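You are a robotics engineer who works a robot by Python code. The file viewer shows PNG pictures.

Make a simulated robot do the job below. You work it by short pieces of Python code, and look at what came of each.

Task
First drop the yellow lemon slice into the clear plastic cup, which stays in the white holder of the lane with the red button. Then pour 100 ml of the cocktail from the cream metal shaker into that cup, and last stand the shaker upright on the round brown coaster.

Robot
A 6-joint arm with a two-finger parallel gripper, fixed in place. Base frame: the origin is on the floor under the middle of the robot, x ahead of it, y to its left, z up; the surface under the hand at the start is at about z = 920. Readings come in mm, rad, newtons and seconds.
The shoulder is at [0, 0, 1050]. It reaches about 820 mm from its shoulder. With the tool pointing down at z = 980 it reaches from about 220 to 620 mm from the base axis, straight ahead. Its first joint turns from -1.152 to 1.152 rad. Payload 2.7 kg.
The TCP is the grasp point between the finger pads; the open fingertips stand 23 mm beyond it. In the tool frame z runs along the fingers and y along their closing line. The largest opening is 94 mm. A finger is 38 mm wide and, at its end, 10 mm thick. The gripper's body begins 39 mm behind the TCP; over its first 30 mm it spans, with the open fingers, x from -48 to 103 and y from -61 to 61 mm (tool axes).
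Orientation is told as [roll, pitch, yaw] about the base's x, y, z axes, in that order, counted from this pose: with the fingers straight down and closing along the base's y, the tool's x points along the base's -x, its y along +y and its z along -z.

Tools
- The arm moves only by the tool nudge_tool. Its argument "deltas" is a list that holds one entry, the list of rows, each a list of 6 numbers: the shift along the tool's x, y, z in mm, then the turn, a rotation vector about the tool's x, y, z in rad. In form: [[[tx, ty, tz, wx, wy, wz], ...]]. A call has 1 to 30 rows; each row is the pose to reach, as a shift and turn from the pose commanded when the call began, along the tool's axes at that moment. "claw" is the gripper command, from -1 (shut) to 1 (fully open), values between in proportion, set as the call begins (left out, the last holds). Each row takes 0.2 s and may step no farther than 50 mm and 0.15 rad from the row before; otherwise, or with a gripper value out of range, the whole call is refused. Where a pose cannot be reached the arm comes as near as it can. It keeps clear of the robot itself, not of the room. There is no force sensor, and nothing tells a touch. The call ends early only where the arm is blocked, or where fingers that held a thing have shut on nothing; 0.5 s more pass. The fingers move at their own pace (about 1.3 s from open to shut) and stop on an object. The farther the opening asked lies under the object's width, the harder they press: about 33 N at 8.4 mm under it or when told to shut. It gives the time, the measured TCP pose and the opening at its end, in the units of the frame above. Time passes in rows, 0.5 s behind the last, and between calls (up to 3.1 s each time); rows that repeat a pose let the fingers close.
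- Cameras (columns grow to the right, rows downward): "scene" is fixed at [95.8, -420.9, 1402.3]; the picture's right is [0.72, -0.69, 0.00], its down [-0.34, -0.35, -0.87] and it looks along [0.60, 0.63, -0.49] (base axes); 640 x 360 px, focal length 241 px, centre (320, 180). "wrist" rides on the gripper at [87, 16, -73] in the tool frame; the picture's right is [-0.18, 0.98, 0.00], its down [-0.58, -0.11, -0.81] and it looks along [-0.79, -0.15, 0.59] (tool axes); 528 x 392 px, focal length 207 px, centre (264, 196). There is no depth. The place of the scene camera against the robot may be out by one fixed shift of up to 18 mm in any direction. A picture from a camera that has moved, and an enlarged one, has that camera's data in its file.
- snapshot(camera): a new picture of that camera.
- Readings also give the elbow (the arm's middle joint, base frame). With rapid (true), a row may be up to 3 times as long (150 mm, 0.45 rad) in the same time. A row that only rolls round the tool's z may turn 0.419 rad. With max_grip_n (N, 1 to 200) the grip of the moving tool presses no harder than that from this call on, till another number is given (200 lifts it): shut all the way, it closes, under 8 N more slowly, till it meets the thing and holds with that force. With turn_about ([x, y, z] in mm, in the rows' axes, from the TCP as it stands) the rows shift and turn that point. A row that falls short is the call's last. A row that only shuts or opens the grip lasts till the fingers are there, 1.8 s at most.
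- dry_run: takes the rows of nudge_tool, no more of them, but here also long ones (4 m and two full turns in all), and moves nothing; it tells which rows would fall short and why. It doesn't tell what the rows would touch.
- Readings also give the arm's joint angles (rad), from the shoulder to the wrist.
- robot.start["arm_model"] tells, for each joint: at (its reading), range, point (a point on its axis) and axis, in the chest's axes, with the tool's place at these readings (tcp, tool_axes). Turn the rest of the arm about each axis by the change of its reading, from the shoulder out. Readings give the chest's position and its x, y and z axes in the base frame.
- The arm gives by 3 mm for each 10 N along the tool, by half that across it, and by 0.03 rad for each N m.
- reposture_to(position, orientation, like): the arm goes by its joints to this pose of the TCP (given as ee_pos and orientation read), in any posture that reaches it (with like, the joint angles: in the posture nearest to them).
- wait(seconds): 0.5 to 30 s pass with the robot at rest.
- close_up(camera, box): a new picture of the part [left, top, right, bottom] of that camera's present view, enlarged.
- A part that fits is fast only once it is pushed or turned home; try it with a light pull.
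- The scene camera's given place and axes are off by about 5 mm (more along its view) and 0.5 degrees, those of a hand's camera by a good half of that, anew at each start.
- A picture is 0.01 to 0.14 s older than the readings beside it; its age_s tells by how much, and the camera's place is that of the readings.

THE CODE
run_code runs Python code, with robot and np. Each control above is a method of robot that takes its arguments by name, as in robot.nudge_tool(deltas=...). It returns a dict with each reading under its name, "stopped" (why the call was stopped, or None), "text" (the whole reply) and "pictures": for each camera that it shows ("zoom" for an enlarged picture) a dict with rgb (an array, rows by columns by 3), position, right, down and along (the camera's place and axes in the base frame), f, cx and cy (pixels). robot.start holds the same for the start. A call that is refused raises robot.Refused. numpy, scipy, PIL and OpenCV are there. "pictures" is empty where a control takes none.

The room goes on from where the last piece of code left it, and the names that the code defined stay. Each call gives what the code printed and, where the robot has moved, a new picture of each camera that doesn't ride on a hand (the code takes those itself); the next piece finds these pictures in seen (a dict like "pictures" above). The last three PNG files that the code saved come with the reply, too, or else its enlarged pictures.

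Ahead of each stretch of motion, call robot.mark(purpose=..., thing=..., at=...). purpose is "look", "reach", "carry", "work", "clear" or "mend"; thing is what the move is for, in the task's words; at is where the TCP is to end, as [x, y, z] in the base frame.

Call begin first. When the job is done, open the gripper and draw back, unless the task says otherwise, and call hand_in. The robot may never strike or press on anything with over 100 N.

Request:
begin()

```text
The code runs in /workdir/runs/start0.
time_s: 0.0
ee_pos: [234.3, 175.2, 1320.1]
orientation: [0.0, -0.002, -0.001]
width: 94.1
joint angles: [-0.808, -0.117, 0.0, 1.393, -0.002, 1.866, 0.808]
elbow: [-3.2, -8.1, 1371.3]
chest position: [-0.6, -0.0, 1049.9]
chest axes: [[1.0, 0.0, 0.0], [0.0, 1.0, 0.0], [0.0, 0.0, 1.0]]
at 0 s; pictures: scene
```

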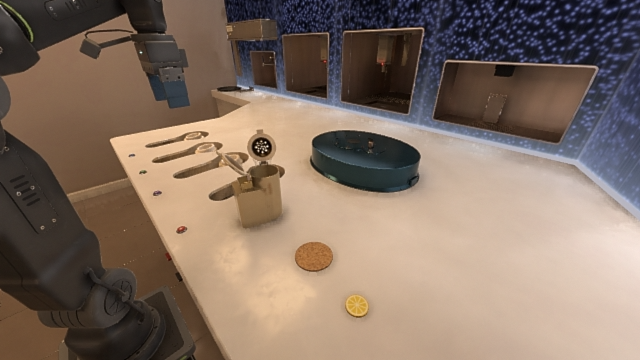

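```python
print(robot.start.keys())
print(robot.start['arm_model'])
print(robot.start['text'])
from PIL import Image
def save(p,name,s=1):
    im=Image.fromarray(p['rgb'].astype(np.uint8))
    if s!=1: im=im.resize((int(im.width*s),int(im.height*s)),Image.LANCZOS)
    im.save(name)
def meta(p): return {k:v for k,v in p.items() if k!='rgb'}
r=robot.snapshot(camera='wrist')
w0=r['pictures']['wrist']; print(meta(w0)); save(w0,'w0.png',2)
r=robot.close_up(camera='scene',box=[180,115,320,235]); z1=r['pictures']['zoom']; print(meta(z1), z1['rgb'].shape); save(z1,'z1.png')
r=robot.close_up(camera='scene',box=[110,110,290,250]); z2=r['pictures']['zoom']; print(meta(z2)); save(z2,'z2.png')
print(meta(robot.start['pictures']['scene']))
```

```text
dict_keys(['stopped', 'text', 'time_s', 'ee_pos', 'orientation', 'width', 'joint angles', 'elbow', 'chest position', 'chest axes', 'pictures', 'arm_model'])
{'at': [-0.80879, -0.11659, 0.0, 1.39207, -0.00227, 1.86488, 0.80756], 'range': [[-1.11701, 1.11701], [-1.46608, 2.05949], [0.0, 0.0], [0.03491, 2.56563], [-2.86234, 2.86234], [-2.00713, 2.00713], [-3.00197, 3.00197]], 'point': [[0.0, 0.0, -117.0], [0.0, 0.0, 0.0], [-7.7, -8.1, 95.3], [-6.4, -6.7, 321.1], [55.6, 58.3, 377.9], [234.5, 175.3, 441.4], [234.6, 175.3, 376.4]], 'axis': [[0.0, 0.0, -1.0], [-0.7235, 0.6904, 0.0], [0.0, 0.0, 0.0], [-0.7235, 0.6904, 0.0], [0.6605, 0.6921, 0.2911], [-0.723, 0.6908, -0.0022], [0.0024, -0.0006, -1.0]], 'slides': [False, False, False, False, False, False, False], 'tcp': [234.9, 175.2, 269.4], 'tool_axes': [[-1.0, -0.0005, -0.0024], [-0.0005, 1.0, -0.0006], [0.0024, -0.0006, -1.0]]}
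time_s: 0.0
ee_pos: [234.3, 175.2, 1320.1]
orientation: [0.0, -0.002, -0.001]
width: 94.1
joint angles: [-0.808, -0.117, 0.0, 1.393, -0.002, 1.866, 0.808]
elbow: [-3.2, -8.1, 1371.3]
chest position: [-0.6, -0.0, 1049.9]
chest axes: [[1.0, 0.0, 0.0], [0.0, 1.0, 0.0], [0.0, 0.0, 1.0]]
{'position': array([ 148. ,  191.1, 1392.2]), 'right': array([ 1.843e-01,  9.829e-01, -4.000e-04]), 'down': array([ 0.5803, -0.1085,  0.8072]), 'along': array([ 0.7933, -0.149 , -0.5903]), 'f': 207.3, 'cx': 264.0, 'cy': 196.0, 'age_s': 0.028}
{'position': array([  95.8, -420.9, 1402.3]), 'right': array([ 0.7216, -0.6923,  0.    ]), 'down': array([-0.3384, -0.3527, -0.8724]), 'along': array([ 0.604 ,  0.6296, -0.4888]), 'f': 723.5, 'cx': 530.0, 'cy': 195.0, 'age_s': 0.024} (360, 640, 3)
{'position': array([  95.8, -420.9, 1402.3]), 'right': array([ 0.7216, -0.6923,  0.    ]), 'down': array([-0.3384, -0.3527, -0.8724]), 'along': array([ 0.604 ,  0.6296, -0.4888]), 'f': 620.2, 'cx': 628.6, 'cy': 180.0, 'age_s': 0.024}
{'position': array([  95.8, -420.9, 1402.3]), 'right': array([ 0.7216, -0.6923,  0.    ]), 'down': array([-0.3384, -0.3527, -0.8724]), 'along': array([ 0.604 ,  0.6296, -0.4888]), 'f': 241.2, 'cx': 320.0, 'cy': 180.0, 'age_s': 0.024}
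at 0 s; pictures: w0.png, z1.png, z2.png
```

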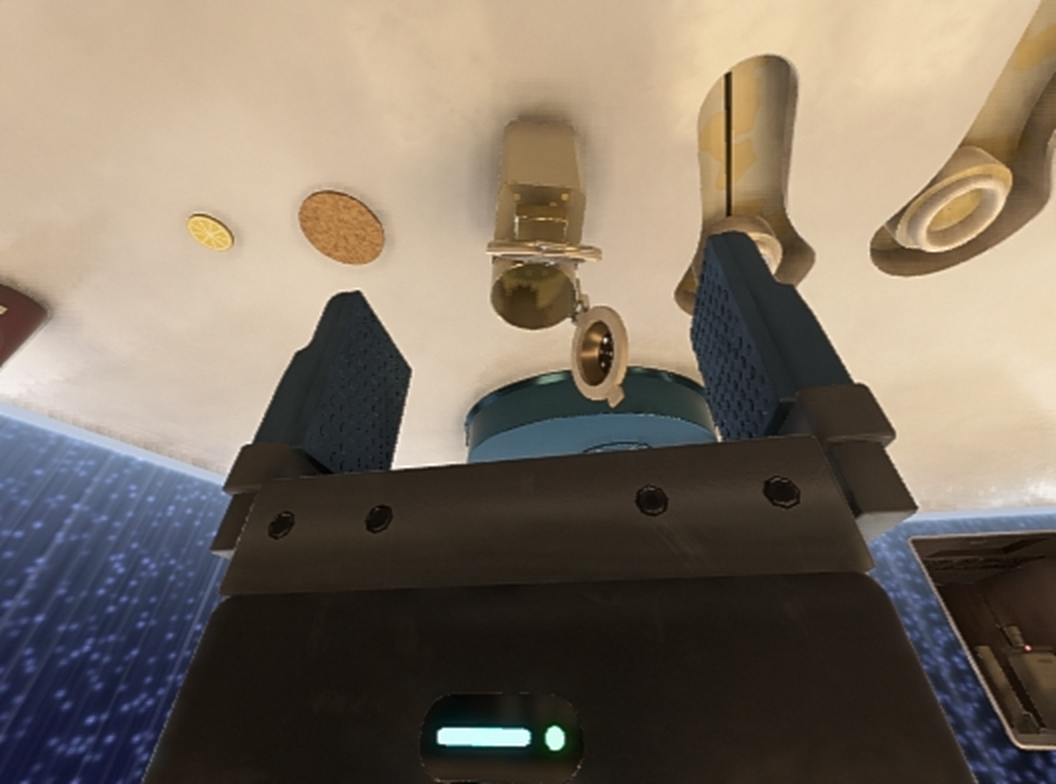

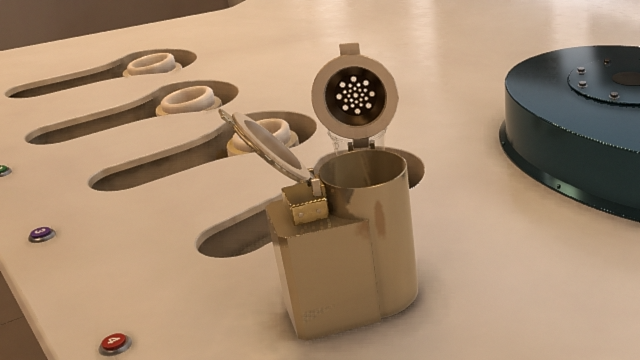

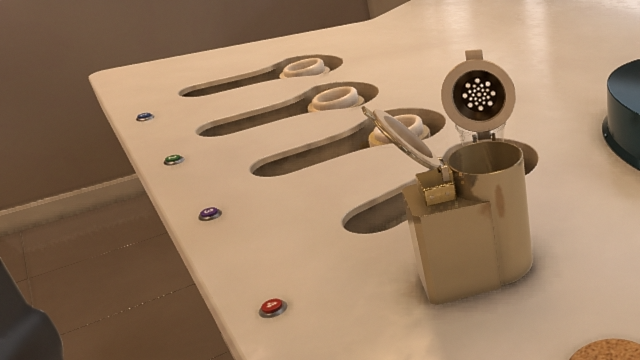

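```python
def cu(cam,box,name,s=1):
    r=robot.close_up(camera=cam,box=box); z=r['pictures']['zoom']; save(z,name,s); return z
z3=cu('scene',[200,120,310,232],'z3.png',2); print(meta(z3))
z4=cu('wrist',[220,45,340,210],'z4.png',2); print(meta(z4))
z5=cu('wrist',[310,15,440,170],'z5.png',2); print(meta(z5))
```

```text
{'position': array([  95.8, -420.9, 1402.3]), 'right': array([ 0.7216, -0.6923,  0.    ]), 'down': array([-0.3384, -0.3527, -0.8724]), 'along': array([ 0.604 ,  0.6296, -0.4888]), 'f': 775.2, 'cx': 528.9, 'cy': 192.9, 'age_s': 0.024}
{'position': array([ 148. ,  191.1, 1392.2]), 'right': array([ 1.843e-01,  9.829e-01, -4.000e-04]), 'down': array([ 0.5803, -0.1085,  0.8072]), 'along': array([ 0.7933, -0.149 , -0.5903]), 'f': 492.6, 'cx': 226.0, 'cy': 358.7, 'age_s': 0.028}
{'position': array([ 148. ,  191.1, 1392.2]), 'right': array([ 1.843e-01,  9.829e-01, -4.000e-04]), 'down': array([ 0.5803, -0.1085,  0.8072]), 'along': array([ 0.7933, -0.149 , -0.5903]), 'f': 524.4, 'cx': -16.7, 'cy': 457.8, 'age_s': 0.028}
at 0 s; pictures: z3.png, z4.png, z5.png
```

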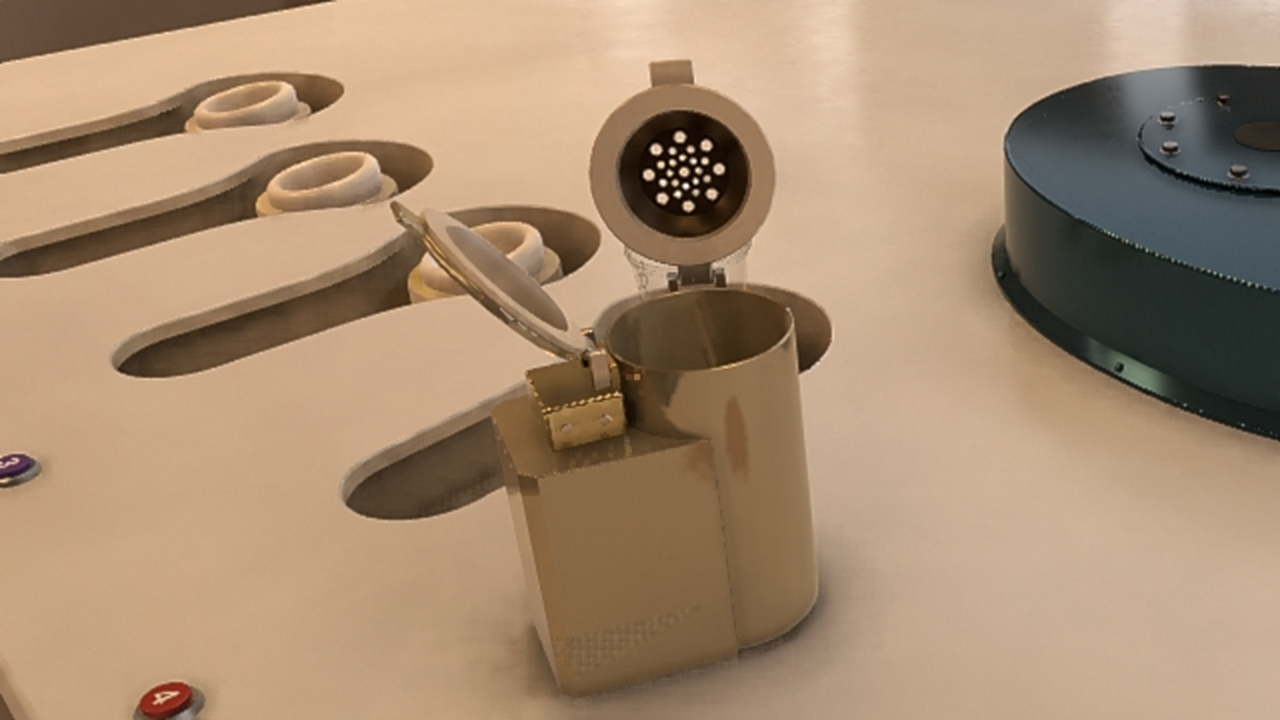

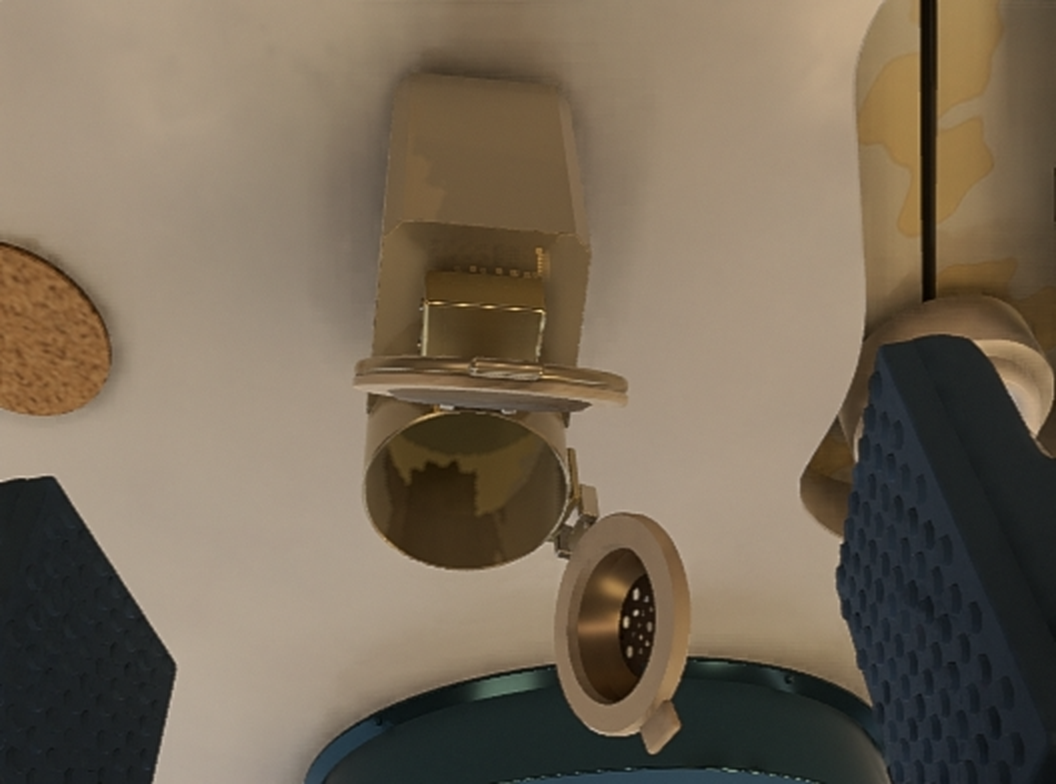

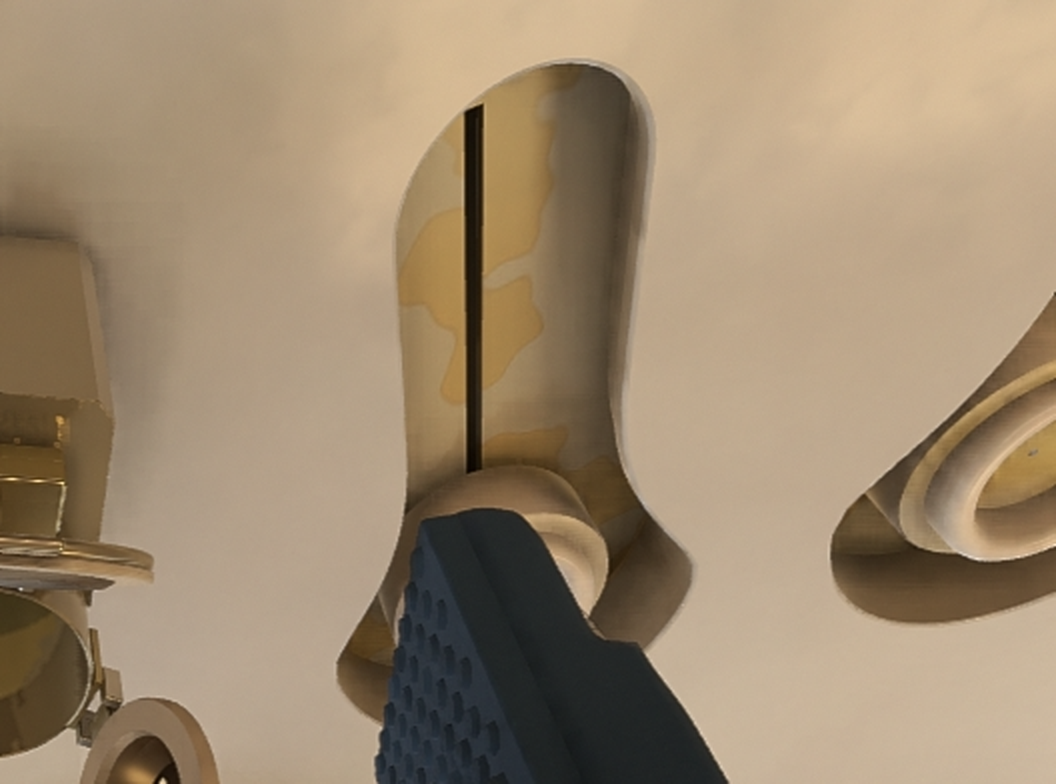

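```python
s0=robot.start['pictures']['scene']
def ray(p,u,v,s=1):
    u=u/s; v=v/s
    d=np.array(p['along'])+np.array(p['right'])*(u-p['cx'])/p['f']+np.array(p['down'])*(v-p['cy'])/p['f']
    return np.array(p['position'],float), d/np.linalg.norm(d)
def onz(p,u,v,z,s=1):
    o,d=ray(p,u,v,s); return o+d*(z-o[2])/d[2]
def tri(*rays):
    A=np.zeros((3,3)); b=np.zeros(3)
    for o,d in rays:
        M=np.eye(3)-np.outer(d,d); A+=M; b+=M@o
    x=np.linalg.solve(A,b)
    return x.round(1),[round(float(np.linalg.norm(np.cross(x-o,d))),1) for o,d in rays]
def proj(p,X,s=1):
    X=np.atleast_2d(X)-np.array(p['position'])
    z=X@np.array(p['along'])
    return np.stack([p['cx']+p['f']*(X@np.array(p['right']))/z,p['cy']+p['f']*(X@np.array(p['down']))/z],-1)*s
np.set_printoptions(suppress=True,precision=3)
print('lemon',tri(ray(s0,357,305),ray(w0,210,232,2)))
print('coaster',tri(ray(s0,314,256),ray(w0,341,228,2)))
print('mouth',tri(ray(z3,700,329,2),ray(z4,466,489,2)))
print('strainer',tri(ray(z3,683,172,2),ray(z4,645,620,2)))
print('strainer tab',tri(ray(z3,671,63,2),ray(z4,660,742,2)))
print('lid tab',tri(ray(z3,396,205,2),ray(z4,506,370,2)))
z6=cu('scene',[327,285,387,325],'z6.png',2)
z7=cu('wrist',[80,90,200,140],'z7.png',2)
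z8=cu('scene',[215,125,305,185],'z8.png',2)
```

```text
lemon (array([ 366.9, -249.9,  930.2]), [0.4, 0.4])
coaster (array([392.9, -88.8, 928.9]), [0.1, 0.1])
mouth (array([ 414.2,  146.9, 1079.1]), [0.1, 0.1])
strainer (array([ 453. ,  212.6, 1126.7]), [0.6, 0.6])
strainer tab (array([ 454.3,  211.5, 1182.7]), [2.7, 2.7])
lid tab (array([ 303.7,  176.3, 1163.4]), [0.7, 0.7])
at 0 s; pictures: z6.png, z7.png, z8.png
```

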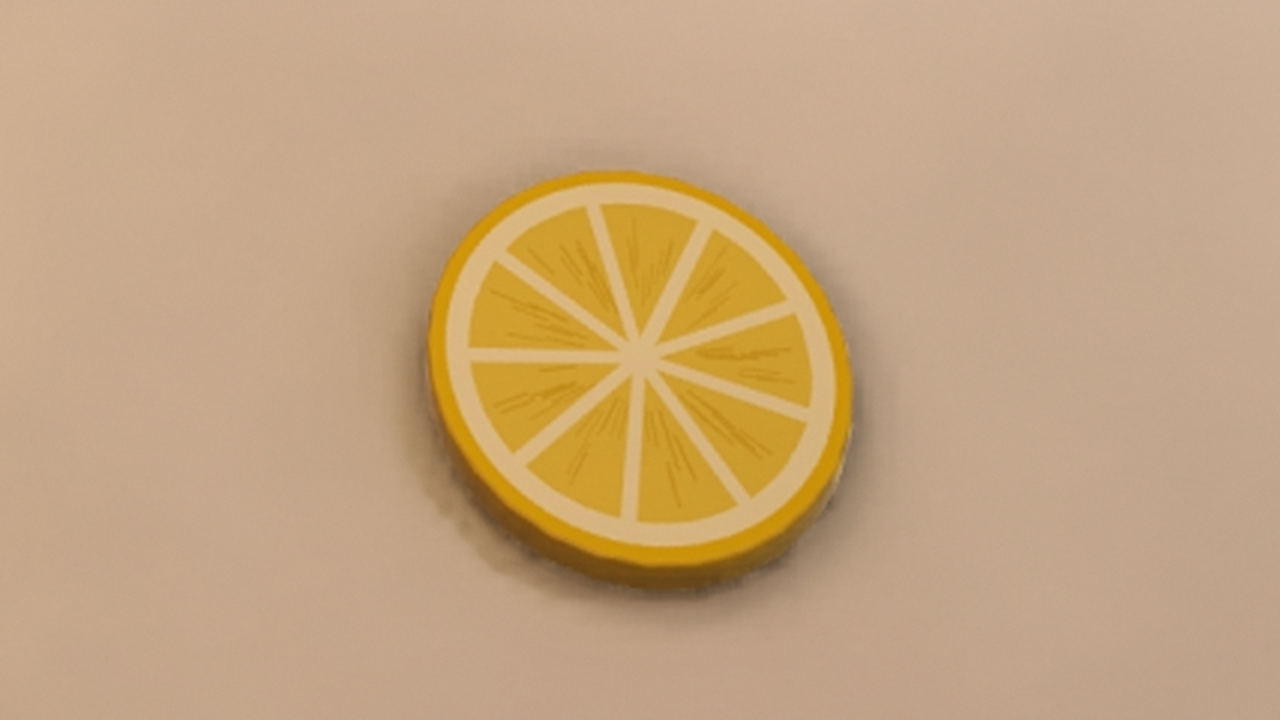

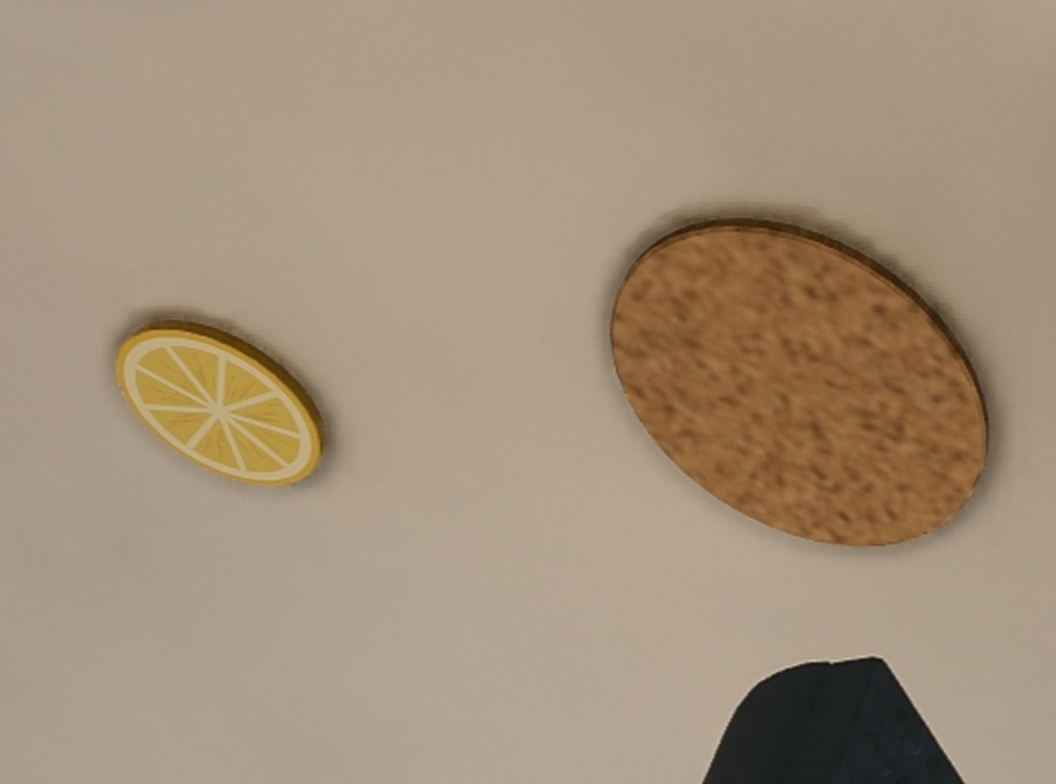

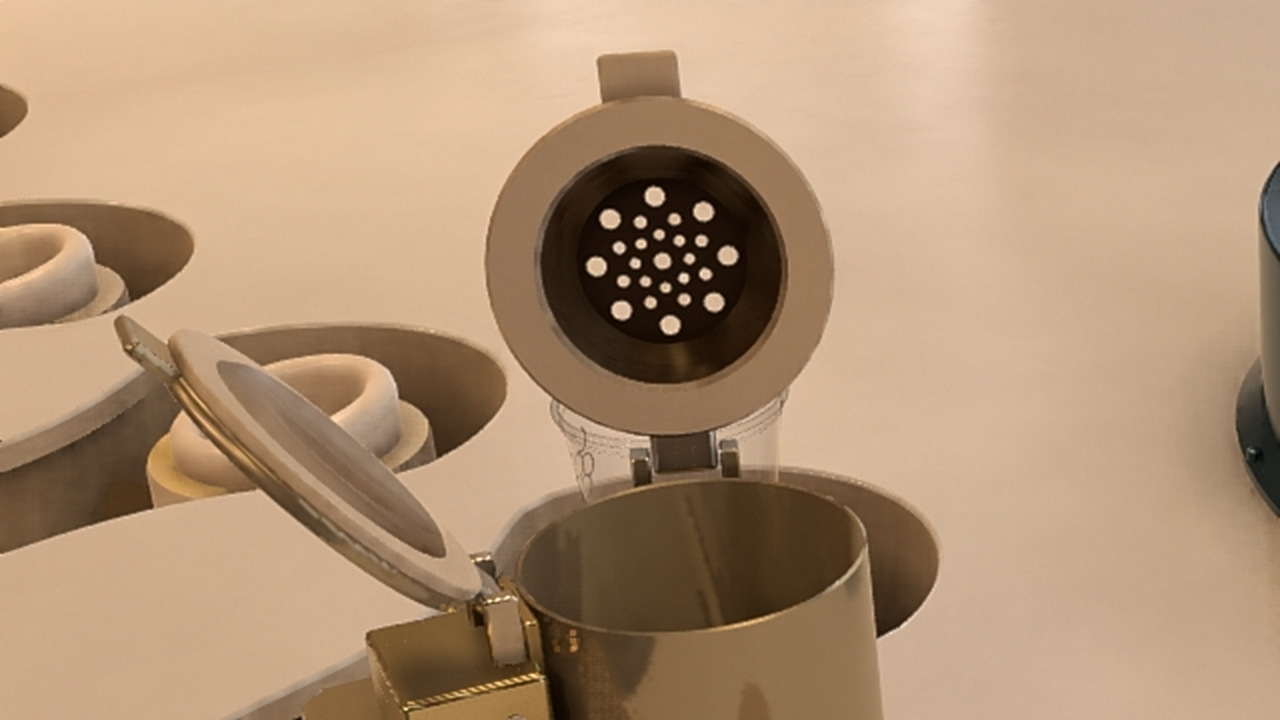

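```python
print('lemon',tri(ray(z6,638,355,2),ray(z7,219,409,2)))
L=tri(ray(z6,638,355,2),ray(z7,219,409,2))[0]
for uv in [(428,350),(852,385),(620,170),(655,566)]:
    q=onz(z6,*uv,L[2],2); print(q, np.linalg.norm(q-L))
print('thick', onz(z6,660,590,L[2],2), onz(z6,660,590,L[2]-7,2))
for uv in [(612,330),(987,435),(740,227),(865,545)]:
    q=onz(z7,*uv,929,2); print(q, np.linalg.norm(q-[392.9,-88.8,929]))
# mouth
for uv in [(364,490),(568,490),(466,569),(466,411)]:
    q=onz(z4,*uv,1079,2); print('mouth',q, np.linalg.norm(q-[414.2,146.9,1079]))
# box corners
print('box top corner',tri(ray(z3,540,478,2),ray(z4,384,235,2)))
print('box top corner2',tri(ray(z3,518,474,2),ray(z4,401,222,2)))
print('box top corner3',tri(ray(z3,492,414,2),ray(z4,575,232,2)))
print('box bottom',tri(ray(z3,560,692,2),ray(z4,416,73,2)))
print('box bottom',tri(ray(z3,578,697,2),ray(z4,398,86,2)))
print('box bottom far',onz(z4,558,85,923,2), onz(z3,738,657,923,2))
print('holder', onz(z5,500,560,935,2), onz(z5,500,470,920,2))
print('lane end',onz(z5,570,60,923,2), onz(z3,345,500,923,2))
print('cup', [onz(z8,668,395,z,2) for z in (1000,1020,1040)])
print('red',onz(s0,181,230,925))
```

```text
lemon (array([ 367.2, -250. ,  932. ]), [1.3, 1.3])
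[ 348.664 -232.974  932.   ] 25.168793275787603
[ 380.467 -269.402  932.   ] 23.503843083338737
[ 382.732 -233.777  932.   ] 22.459843265963524
[ 347.494 -267.011  932.   ] 26.032498793410756
thick [ 345.769 -269.072  932.   ] [ 349.49  -266.812  925.   ]
[ 369.034 -129.418  929.   ] 47.110575818267954
[417.837 -43.892 929.   ] 51.36662066832632
[349.346 -78.94  929.   ] 44.65578537338894
[446.048 -97.502 929.   ] 53.85585008877246
mouth [ 407.284  105.699 1079.   ] 41.777096656992605
mouth [ 422.646  187.782 1079.   ] 41.74559460288793
mouth [ 459.711  138.882 1079.   ] 46.21166897543561
mouth [ 377.105  153.394 1079.   ] 37.658919610001725
box top corner (array([ 322.4,  133.5, 1045.5]), [0.2, 0.2])
box top corner2 (array([ 317.1,  140.9, 1047.1]), [1.1, 1.1])
box top corner3 (array([ 333.9,  200.7, 1044.4]), [0.7, 0.7])
box bottom (array([317. , 143.6, 925.4]), [0.8, 0.8])
box bottom (array([321. , 134.9, 925.1]), [0.4, 0.4])
box bottom far [334.512 202.274 923.   ] [391.69  110.188 923.   ]
holder [513.193 396.198 935.   ] [471.995 391.918 920.   ]
lane end [308.    380.803 923.   ] [310.133 378.056 923.   ]
cup [array([ 550.76,  393.15, 1000.  ]), array([ 528.142,  352.68 , 1020.   ]), array([ 505.524,  312.21 , 1040.   ])]
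red [179.909 260.11  925.   ]
at 0 s; pictures: none, as the robot has not moved
```

```python
z9=cu('wrist',[232,118,302,170],'z9.png',2); print(meta(z9))
z10=cu('scene',[60,0,220,115],'z10.png',2)
z11=cu('scene',[215,160,305,232],'z11.png',2)
```

```text
{'position': array([ 148. ,  191.1, 1392.2]), 'right': array([ 0.184,  0.983, -0.   ]), 'down': array([ 0.58 , -0.108,  0.807]), 'along': array([ 0.793, -0.149, -0.59 ]), 'f': 1563.0, 'cx': 241.4, 'cy': 588.0, 'age_s': 0.028}
at 0 s; pictures: z9.png, z10.png, z11.png
```

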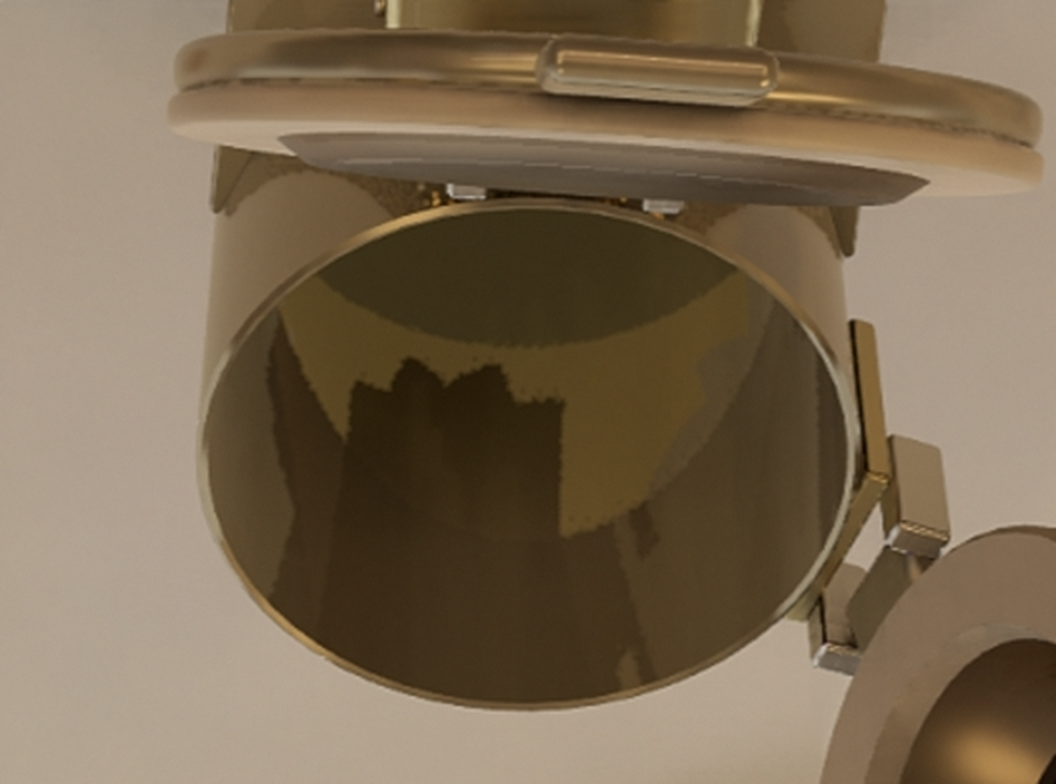

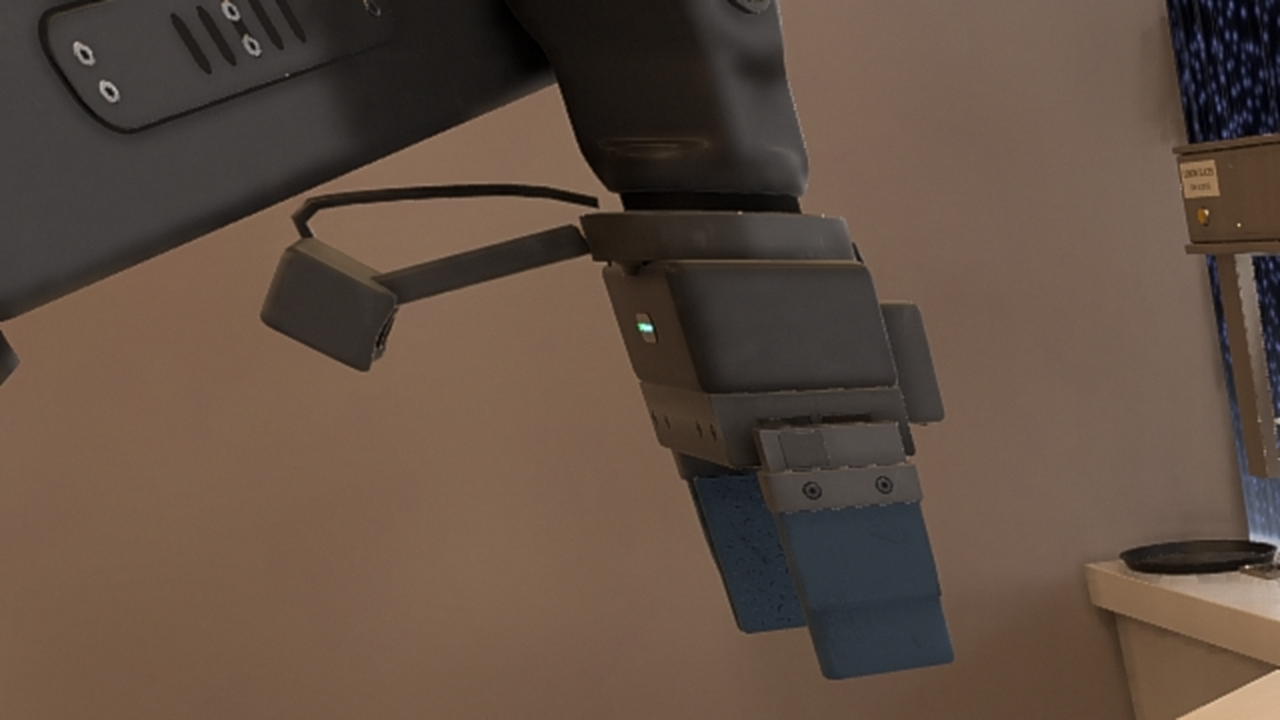

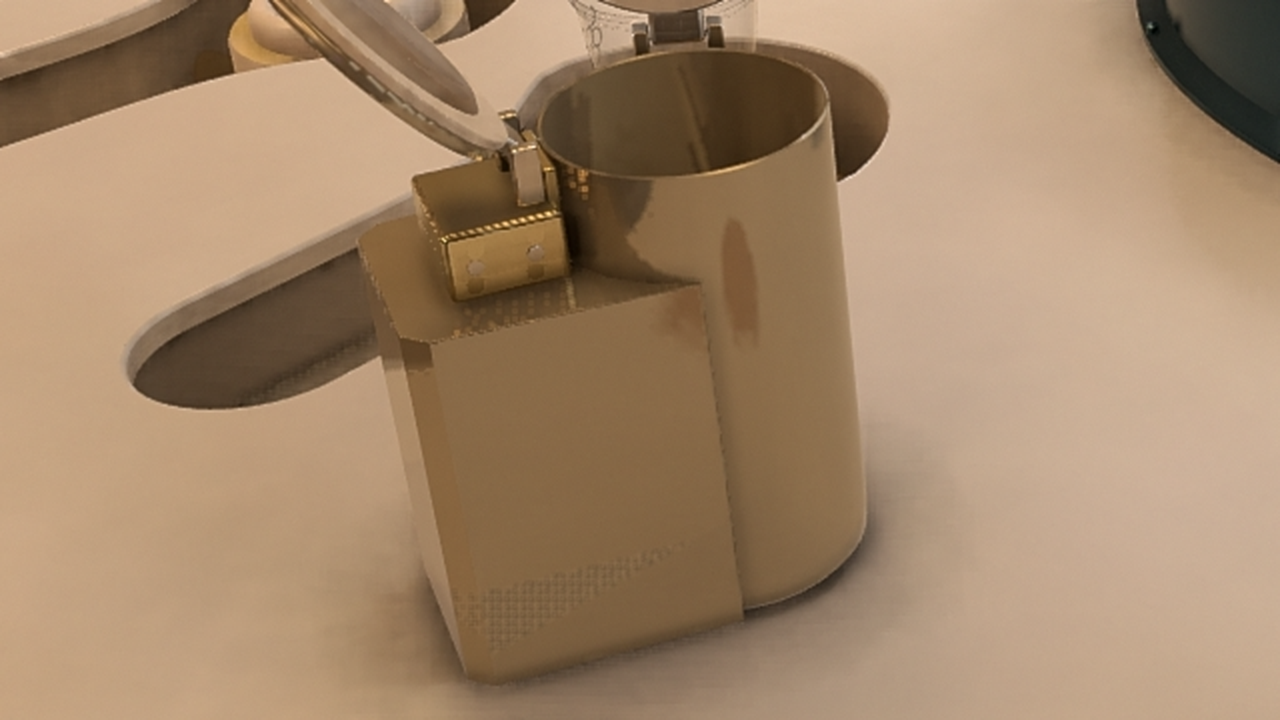

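```python
from scipy.optimize import least_squares
from scipy.spatial.transform import Rotation as Rot
def fitcircle(obs,x0):
    def res(x):
        out=[]
        for p,s,pts in obs:
            for u,v in pts:
                q=onz(p,u,v,x[2],s); out.append(np.hypot(q[0]-x[0],q[1]-x[1])-x[3])
        return out
    f=least_squares(res,x0); return f.x, np.round(f.fun,1)
rim_w=[(197,455),(860,470),(530,712),(530,198),(300,661),(320,262),(787,622),(760,281)]
rim_s=[(516,578),(869,540),(680,635),(720,478),(580,620),(820,597),(600,500)]
print(fitcircle([(z9,2,rim_w),(z8,2,rim_s)],[418,146,1079,42]))
RIM=fitcircle([(z9,2,rim_w),(z8,2,rim_s)],[418,146,1079,42])[0]
for uv in [(520,346),(400,325),(650,325),(330,285),(725,275)]:
    for z in np.arange(1079,920,-0.25):
        q=onz(z9,*uv,z,2)
        if np.hypot(q[0]-RIM[0],q[1]-RIM[1])>RIM[3]-1.2 and z<1060: print(uv,z); break
am=robot.start['arm_model']; CH=np.array(robot.start['chest position'])
q0=np.array(am['at']); PT=np.array(am['point']); AX=np.array(am['axis']); RG=np.array(am['range'])
T0=np.eye(4); T0[:3,:3]=np.array(am['tool_axes']).T; T0[:3,3]=am['tcp']
u,_,vt=np.linalg.svd(T0[:3,:3]); T0[:3,:3]=u@vt
def fk(q,pts=False):
    T=np.eye(4); P=[]
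    for i in range(7):
        P.append((T@np.r_[PT[i],1])[:3]+CH)
        if i==2: continue
        R=Rot.from_rotvec(AX[i]/np.linalg.norm(AX[i])*(q[i]-q0[i])).as_matrix()
        A=np.eye(4); A[:3,:3]=R; A[:3,3]=PT[i]-R@PT[i]; T=T@A
    T=T@T0; T[:3,3]+=CH
    return (T,np.array(P)) if pts else T
idx=[0,1,3,4,5,6]
def ik(p,R,qi):
    def res(x):
        q=np.zeros(7); q[idx]=x; T=fk(q)
        return np.r_[T[:3,3]-p,200*Rot.from_matrix(R.T@T[:3,:3]).as_rotvec()]
    x0=np.clip(np.array(qi)[idx],RG[idx,0]+1e-4,RG[idx,1]-1e-4)
    f=least_squares(res,x0,bounds=(RG[idx,0],RG[idx,1])); q=np.zeros(7); q[idx]=f.x
    return q,np.linalg.norm(f.fun)
RD=np.diag([-1.,1,-1])
def Rrpy(r,p,y): return Rot.from_euler('xyz',[r,p,y]).as_matrix()@RD
def Rtool(yaw,down,roll):
    # tool z heads along yaw, 'down' deg below level; roll about tool z (0: camera below)
    return Rot.from_euler('z',yaw,degrees=True).as_matrix()@Rot.from_euler('y',-(90-down),degrees=True).as_matrix()@RD@Rot.from_euler('z',roll,degrees=True).as_matrix()
rng=np.random.default_rng(0)
def allik(p,R,n=25):
    S=[]
    for k in range(n):
        qi=rng.uniform(RG[:,0],RG[:,1]); q,e=ik(p,R,qi)
        if e<1 and not any(np.abs(q-s).max()<0.05 for s in S): S.append(q)
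    return S
for down in (0,15,30,45):
  for roll in (0,180):
    print(down,roll,[s.round(2) for s in allik(np.array([355,163,1000.]),Rtool(-15,down,roll),12)])
```

```text
(array([ 417.212,  145.935, 1079.701,   42.604]), array([-0.4,  0.9,  1.1, -0.5,  3. , -1.2,  2.1, -1.2,  2.4, -2.8,  1.4,
       -2.5,  0. , -1.6, -0.8]))
(520, 346) 1003.25
(400, 325) 1003.5
(650, 325) 1004.75
(330, 285) 1003.25
(725, 275) 1004.25
0 0 [array([-0.9 ,  0.55,  0.  ,  2.26,  1.18, -1.44, -0.31])]
0 180 [array([-0.74,  0.52,  0.  ,  2.54, -2.14,  1.53, -0.07]), array([-0.9 ,  0.55,  0.  ,  2.26,  1.18, -1.44,  2.83])]
15 0 [array([-0.86,  0.39,  0.  ,  2.26,  1.29, -1.13, -0.49]), array([-0.73,  0.36,  0.  ,  2.54, -2.08,  1.19,  2.93])]
15 180 [array([-0.86,  0.39,  0.  ,  2.26,  1.29, -1.13,  2.65]), array([-0.73,  0.36,  0.  ,  2.54, -2.08,  1.19, -0.21])]
30 0 [array([-0.7 ,  0.24,  0.  ,  2.52, -1.93,  0.86,  2.72]), array([-0.77,  0.27,  0.  ,  2.21,  1.51, -0.84, -0.79])]
30 180 [array([-0.77,  0.27,  0.  ,  2.21,  1.51, -0.84,  2.35]), array([-0.7 ,  0.24,  0.  ,  2.52, -1.93,  0.86, -0.42])]
45 0 [array([-0.68,  0.17,  0.  ,  2.45, -1.58,  0.61,  2.36]), array([-0.63,  0.2 ,  0.  ,  2.15,  1.91, -0.62, -1.26])]
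45 180 [array([-0.63,  0.2 ,  0.  ,  2.15,  1.91, -0.62,  1.88]), array([-0.68,  0.17,  0.  ,  2.45, -1.58,  0.61, -0.78])]
at 0 s; pictures: none, as the robot has not moved
```

```python
from scipy.spatial.transform import Slerp
from scipy.interpolate import CubicSpline, PchipInterpolator
CMD={'p':np.array([234.3,175.2,1320.1]),'R':Rrpy(0,-0.001,-0.0005)}
LOG=[]
def rows_of(poses):
    return [[float(x) for x in np.r_[CMD['R'].T@(p-CMD['p']),Rot.from_matrix(CMD['R'].T@R).as_rotvec()]] for p,R in poses]
def show(r):
    print('t',r['time_s'],'pos',r['ee_pos'],'ori',r['orientation'],'w',r['width'],'q',r['joint angles'],'stopped',r['stopped'])
def go(poses,**kw):
    r=robot.nudge_tool(deltas=[rows_of(poses)],**kw)
    CMD['p'],CMD['R']=np.array(poses[-1][0],float),poses[-1][1].copy()
    LOG.append(r); show(r)
    if r['stopped']: print(r['text'])
    Rm=Rrpy(*r['orientation'])
    print('  err',np.array(r['ee_pos'])-CMD['p'],Rot.from_matrix(Rm@CMD['R'].T).as_rotvec())
    return r
def path(wps,step=40,astep=0.12,ease=(True,True),start=None):
    W=[start or (CMD['p'],CMD['R'])]+[(np.array(p,float),R) for p,R in wps]
    P=np.array([w[0] for w in W]); Rs=Rot.from_matrix([w[1] for w in W])
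    d=np.maximum(np.linalg.norm(np.diff(P,axis=0),axis=1)/step,(Rs[:-1].inv()*Rs[1:]).magnitude()/astep)
    s=np.r_[0,np.cumsum(np.maximum(d,1e-6))]
    cs=PchipInterpolator(s,P) ; sl=Slerp(s,Rs)
    ss=np.linspace(0,s[-1],600); PP=cs(ss); RR=sl(ss)
    dd=np.maximum(np.linalg.norm(np.diff(PP,axis=0),axis=1)/step,(RR[:-1].inv()*RR[1:]).magnitude()/astep)
    L=np.r_[0,np.cumsum(dd)]
    n=1
    while True:
        k=np.arange(n); w=np.ones(n)
        if ease[0]: w=np.minimum(w,(k+1)/3)
        if ease[1]: w=np.minimum(w,(n-k)/3)
        if w.sum()>=L[-1]: break
        n+=1
    t=np.clip(np.interp(np.cumsum(w)/w.sum()*L[-1],L,ss),0,s[-1])
    return [(cs(x),sl(x).as_matrix()) for x in t]
def snap(cam,name=None,s=2):
    p=robot.snapshot(camera=cam)['pictures'][cam]
    if name: save(p,name,s)
    return p
robot.mark(purpose='reach',thing='yellow lemon slice',at=[367,-250,948])
r=go(path([([280,40,1265],Rrpy(0,0,0))],step=45),claw=0.6)
w1=snap('wrist','w1.png')
print(proj(w1,[515,385,980]))
```

```text
t 1.6 pos [280.5, 38.9, 1264.9] ori [0.002, -0.002, -0.001] w 75.1 q [-0.311, -0.199, 0.0, 1.644, 0.002, 1.695, 0.309] stopped None
  err [ 0.5 -1.1 -0.1] [ 0.002 -0.002 -0.001]
[[453.909 127.243]]
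at 2 s; pictures: scene, w1.png
```

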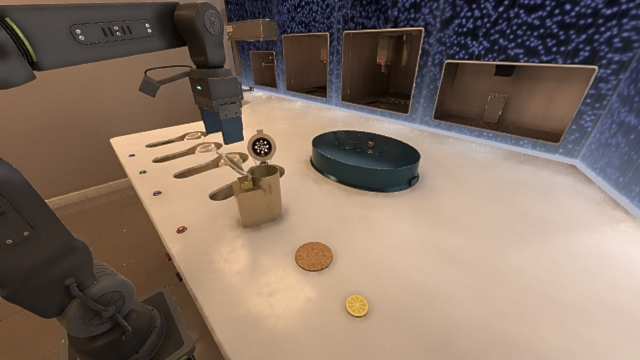

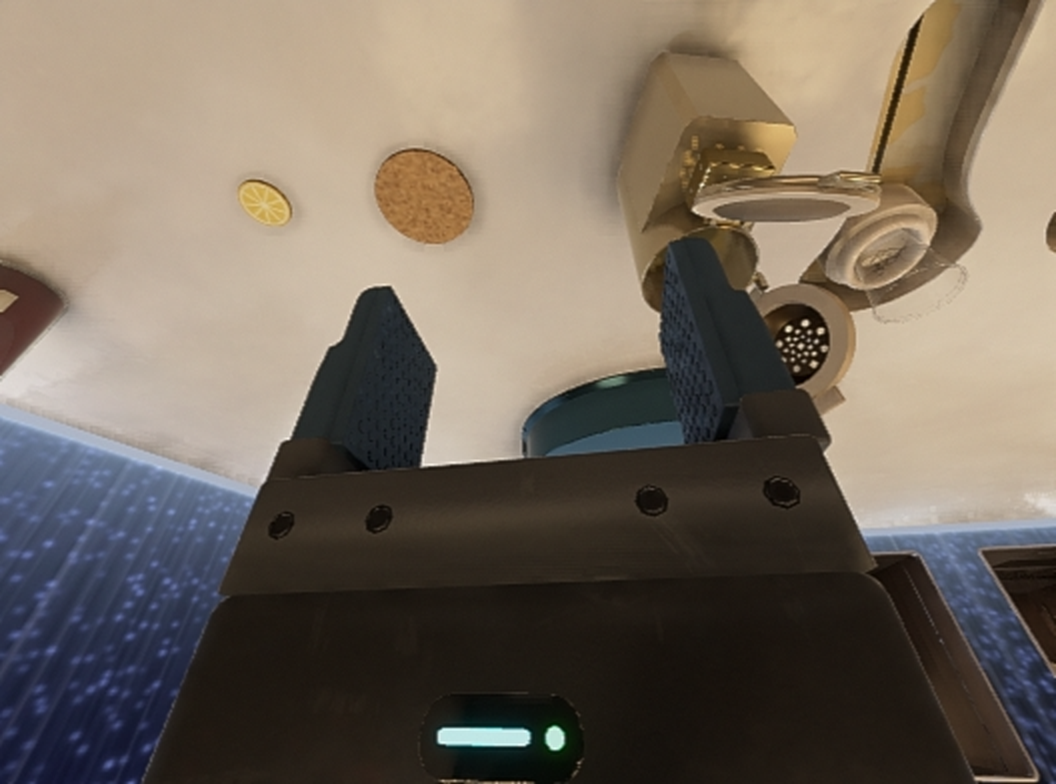

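```python
a1=cu('wrist',[400,85,500,170],'a1.png',2)
a2=cu('wrist',[295,15,445,165],'a2.png',2)
a3=cu('wrist',[110,60,245,140],'a3.png',2)
a4=robot.close_up(camera='wrist',box=[360,135,448,215])['pictures']['zoom']
```

```text
at 2 s; pictures: a1.png, a2.png, a3.png
```

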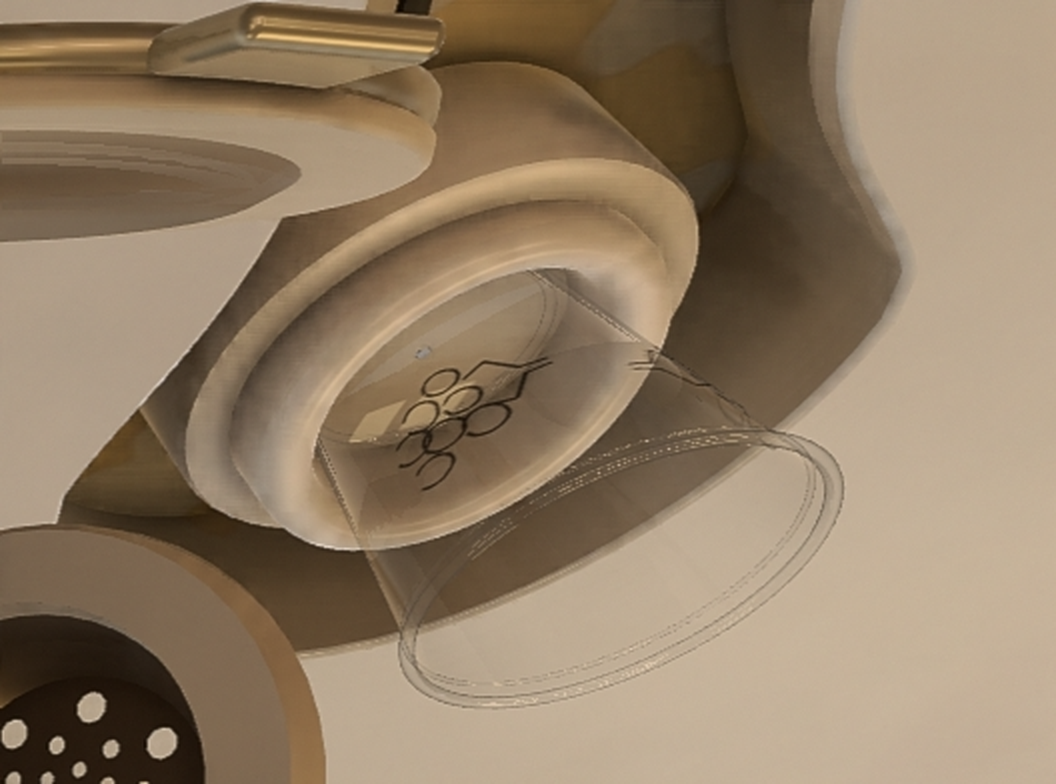

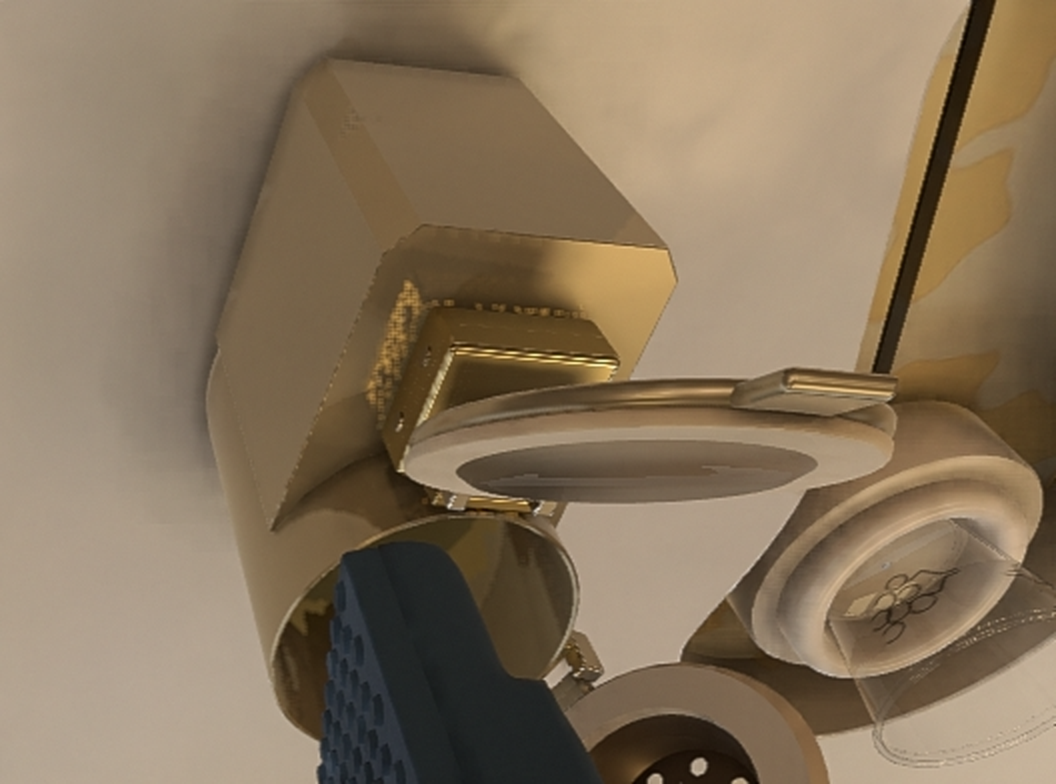

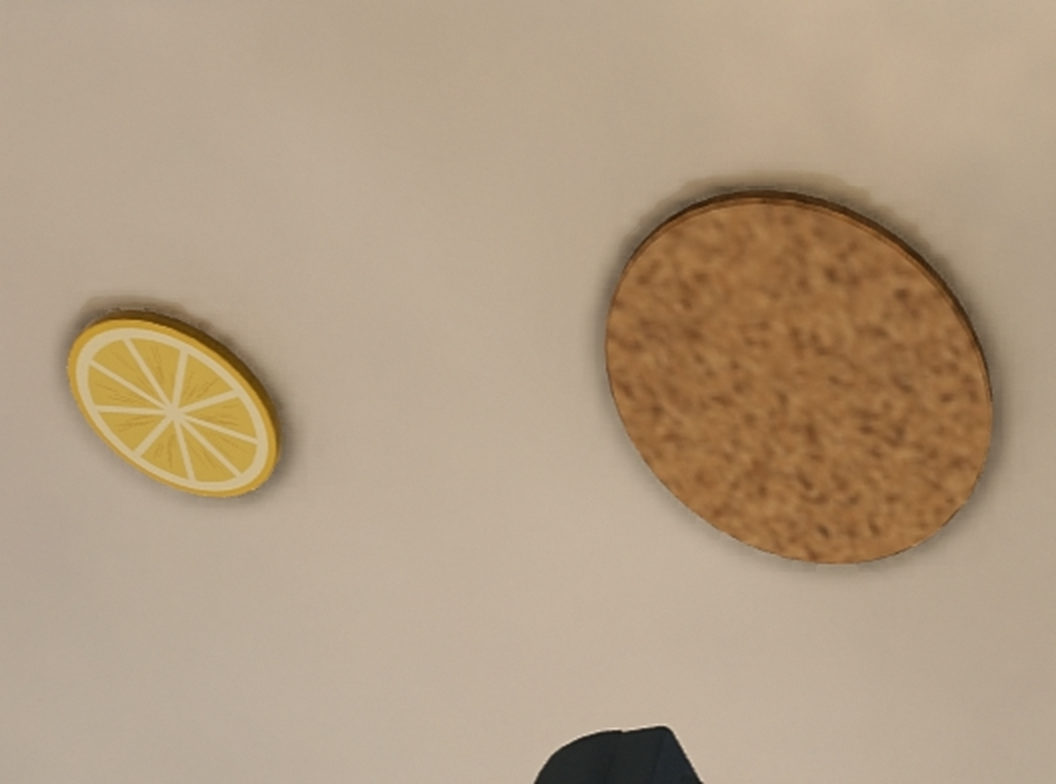

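```python
cup_w=[(399,650),(490,709),(620,683),(760,603),(844,490),(800,438),(740,427),(600,458),(470,540)]
cup_s=[(551,405),(789,392)]
print(fitcircle([(a1,2,cup_w),(z8,2,cup_s)],[540,385,1010,45]))
print('lemon',tri(ray(z6,638,355,2),ray(z7,219,409,2),ray(a3,173,411,2)),tri(ray(z7,219,409,2),ray(a3,173,411,2)))
print('box top corner',tri(ray(z11,433,342,2),ray(z4,384,235,2),ray(a2,384,251,2)))
print('box top corner2',tri(ray(z11,402,339,2),ray(z4,401,222,2),ray(a2,421,225,2)))
print('box top corner3',tri(ray(z11,357,243,2),ray(z4,575,232,2),ray(a2,667,249,2)))
print('box top corner4',tri(ray(z11,373,226,2),ray(z4,590,247,2),ray(a2,678,280,2)))
print('box top front',tri(ray(z11,702,284,2),ray(a2,273,530,2),ray(z9,215,212,2)))
print('box bottom',tri(ray(z11,468,677,2),ray(z4,416,73,2),ray(a2,326,57,2)))
print('box bottom front',tri(ray(z11,743,617,2),ray(a2,217,335,2)))
r=go(path([([345,-170,1135],Rrpy(0,0,0)),([367,-250,1030],Rrpy(0,0,0))],step=45))
w2=snap('wrist','w2.png')
u,v=proj(w2,[367,-250,930])[0]; print(u,v)
b1=cu('wrist',[int(u-44),max(0,int(v-33)),int(u+44),int(v+33)],'b1.png',2)
```

```text
(array([562.423, 410.921, 993.38 ,  41.881]), array([-1.3, -0. ,  1.3,  0. , -0.2, -1. ,  0.3,  2. ,  0.1, -0.9, -0.3]))
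lemon (array([ 367.4, -250.6,  933.3]), [2.2, 1.2, 2.1]) (array([ 376. , -265. ,  917.1]), [0.2, 0.2])
box top corner (array([ 322.2,  132.9, 1046. ]), [0.6, 0.7, 1.0])
box top corner2 (array([ 317.7,  140.4, 1046.5]), [1.4, 1.0, 0.7])
box top corner3 (array([ 333.9,  200.5, 1045.2]), [1.5, 0.4, 1.2])
box top corner4 (array([ 341. ,  205.2, 1045.8]), [1.1, 0.6, 1.7])
box top front (array([ 393.4,  108.6, 1046.8]), [1.8, 1.2, 0.9])
box bottom (array([317.4, 142.3, 925. ]), [0.9, 1.3, 1.7])
box bottom front (array([391.4, 107.2, 927.7]), [1.0, 1.0])
t 4.2 pos [369.6, -249.4, 1029.1] ori [0.0, -0.002, 0.0] w 75.1 q [0.487, 0.398, 0.0, 1.682, 0.002, 1.059, -0.489] stopped None
  err [ 2.6  0.6 -0.9] [ 0.    -0.002  0.   ]
263.32310177403184 88.471370623339
at 4 s; pictures: scene, w2.png, b1.png
```

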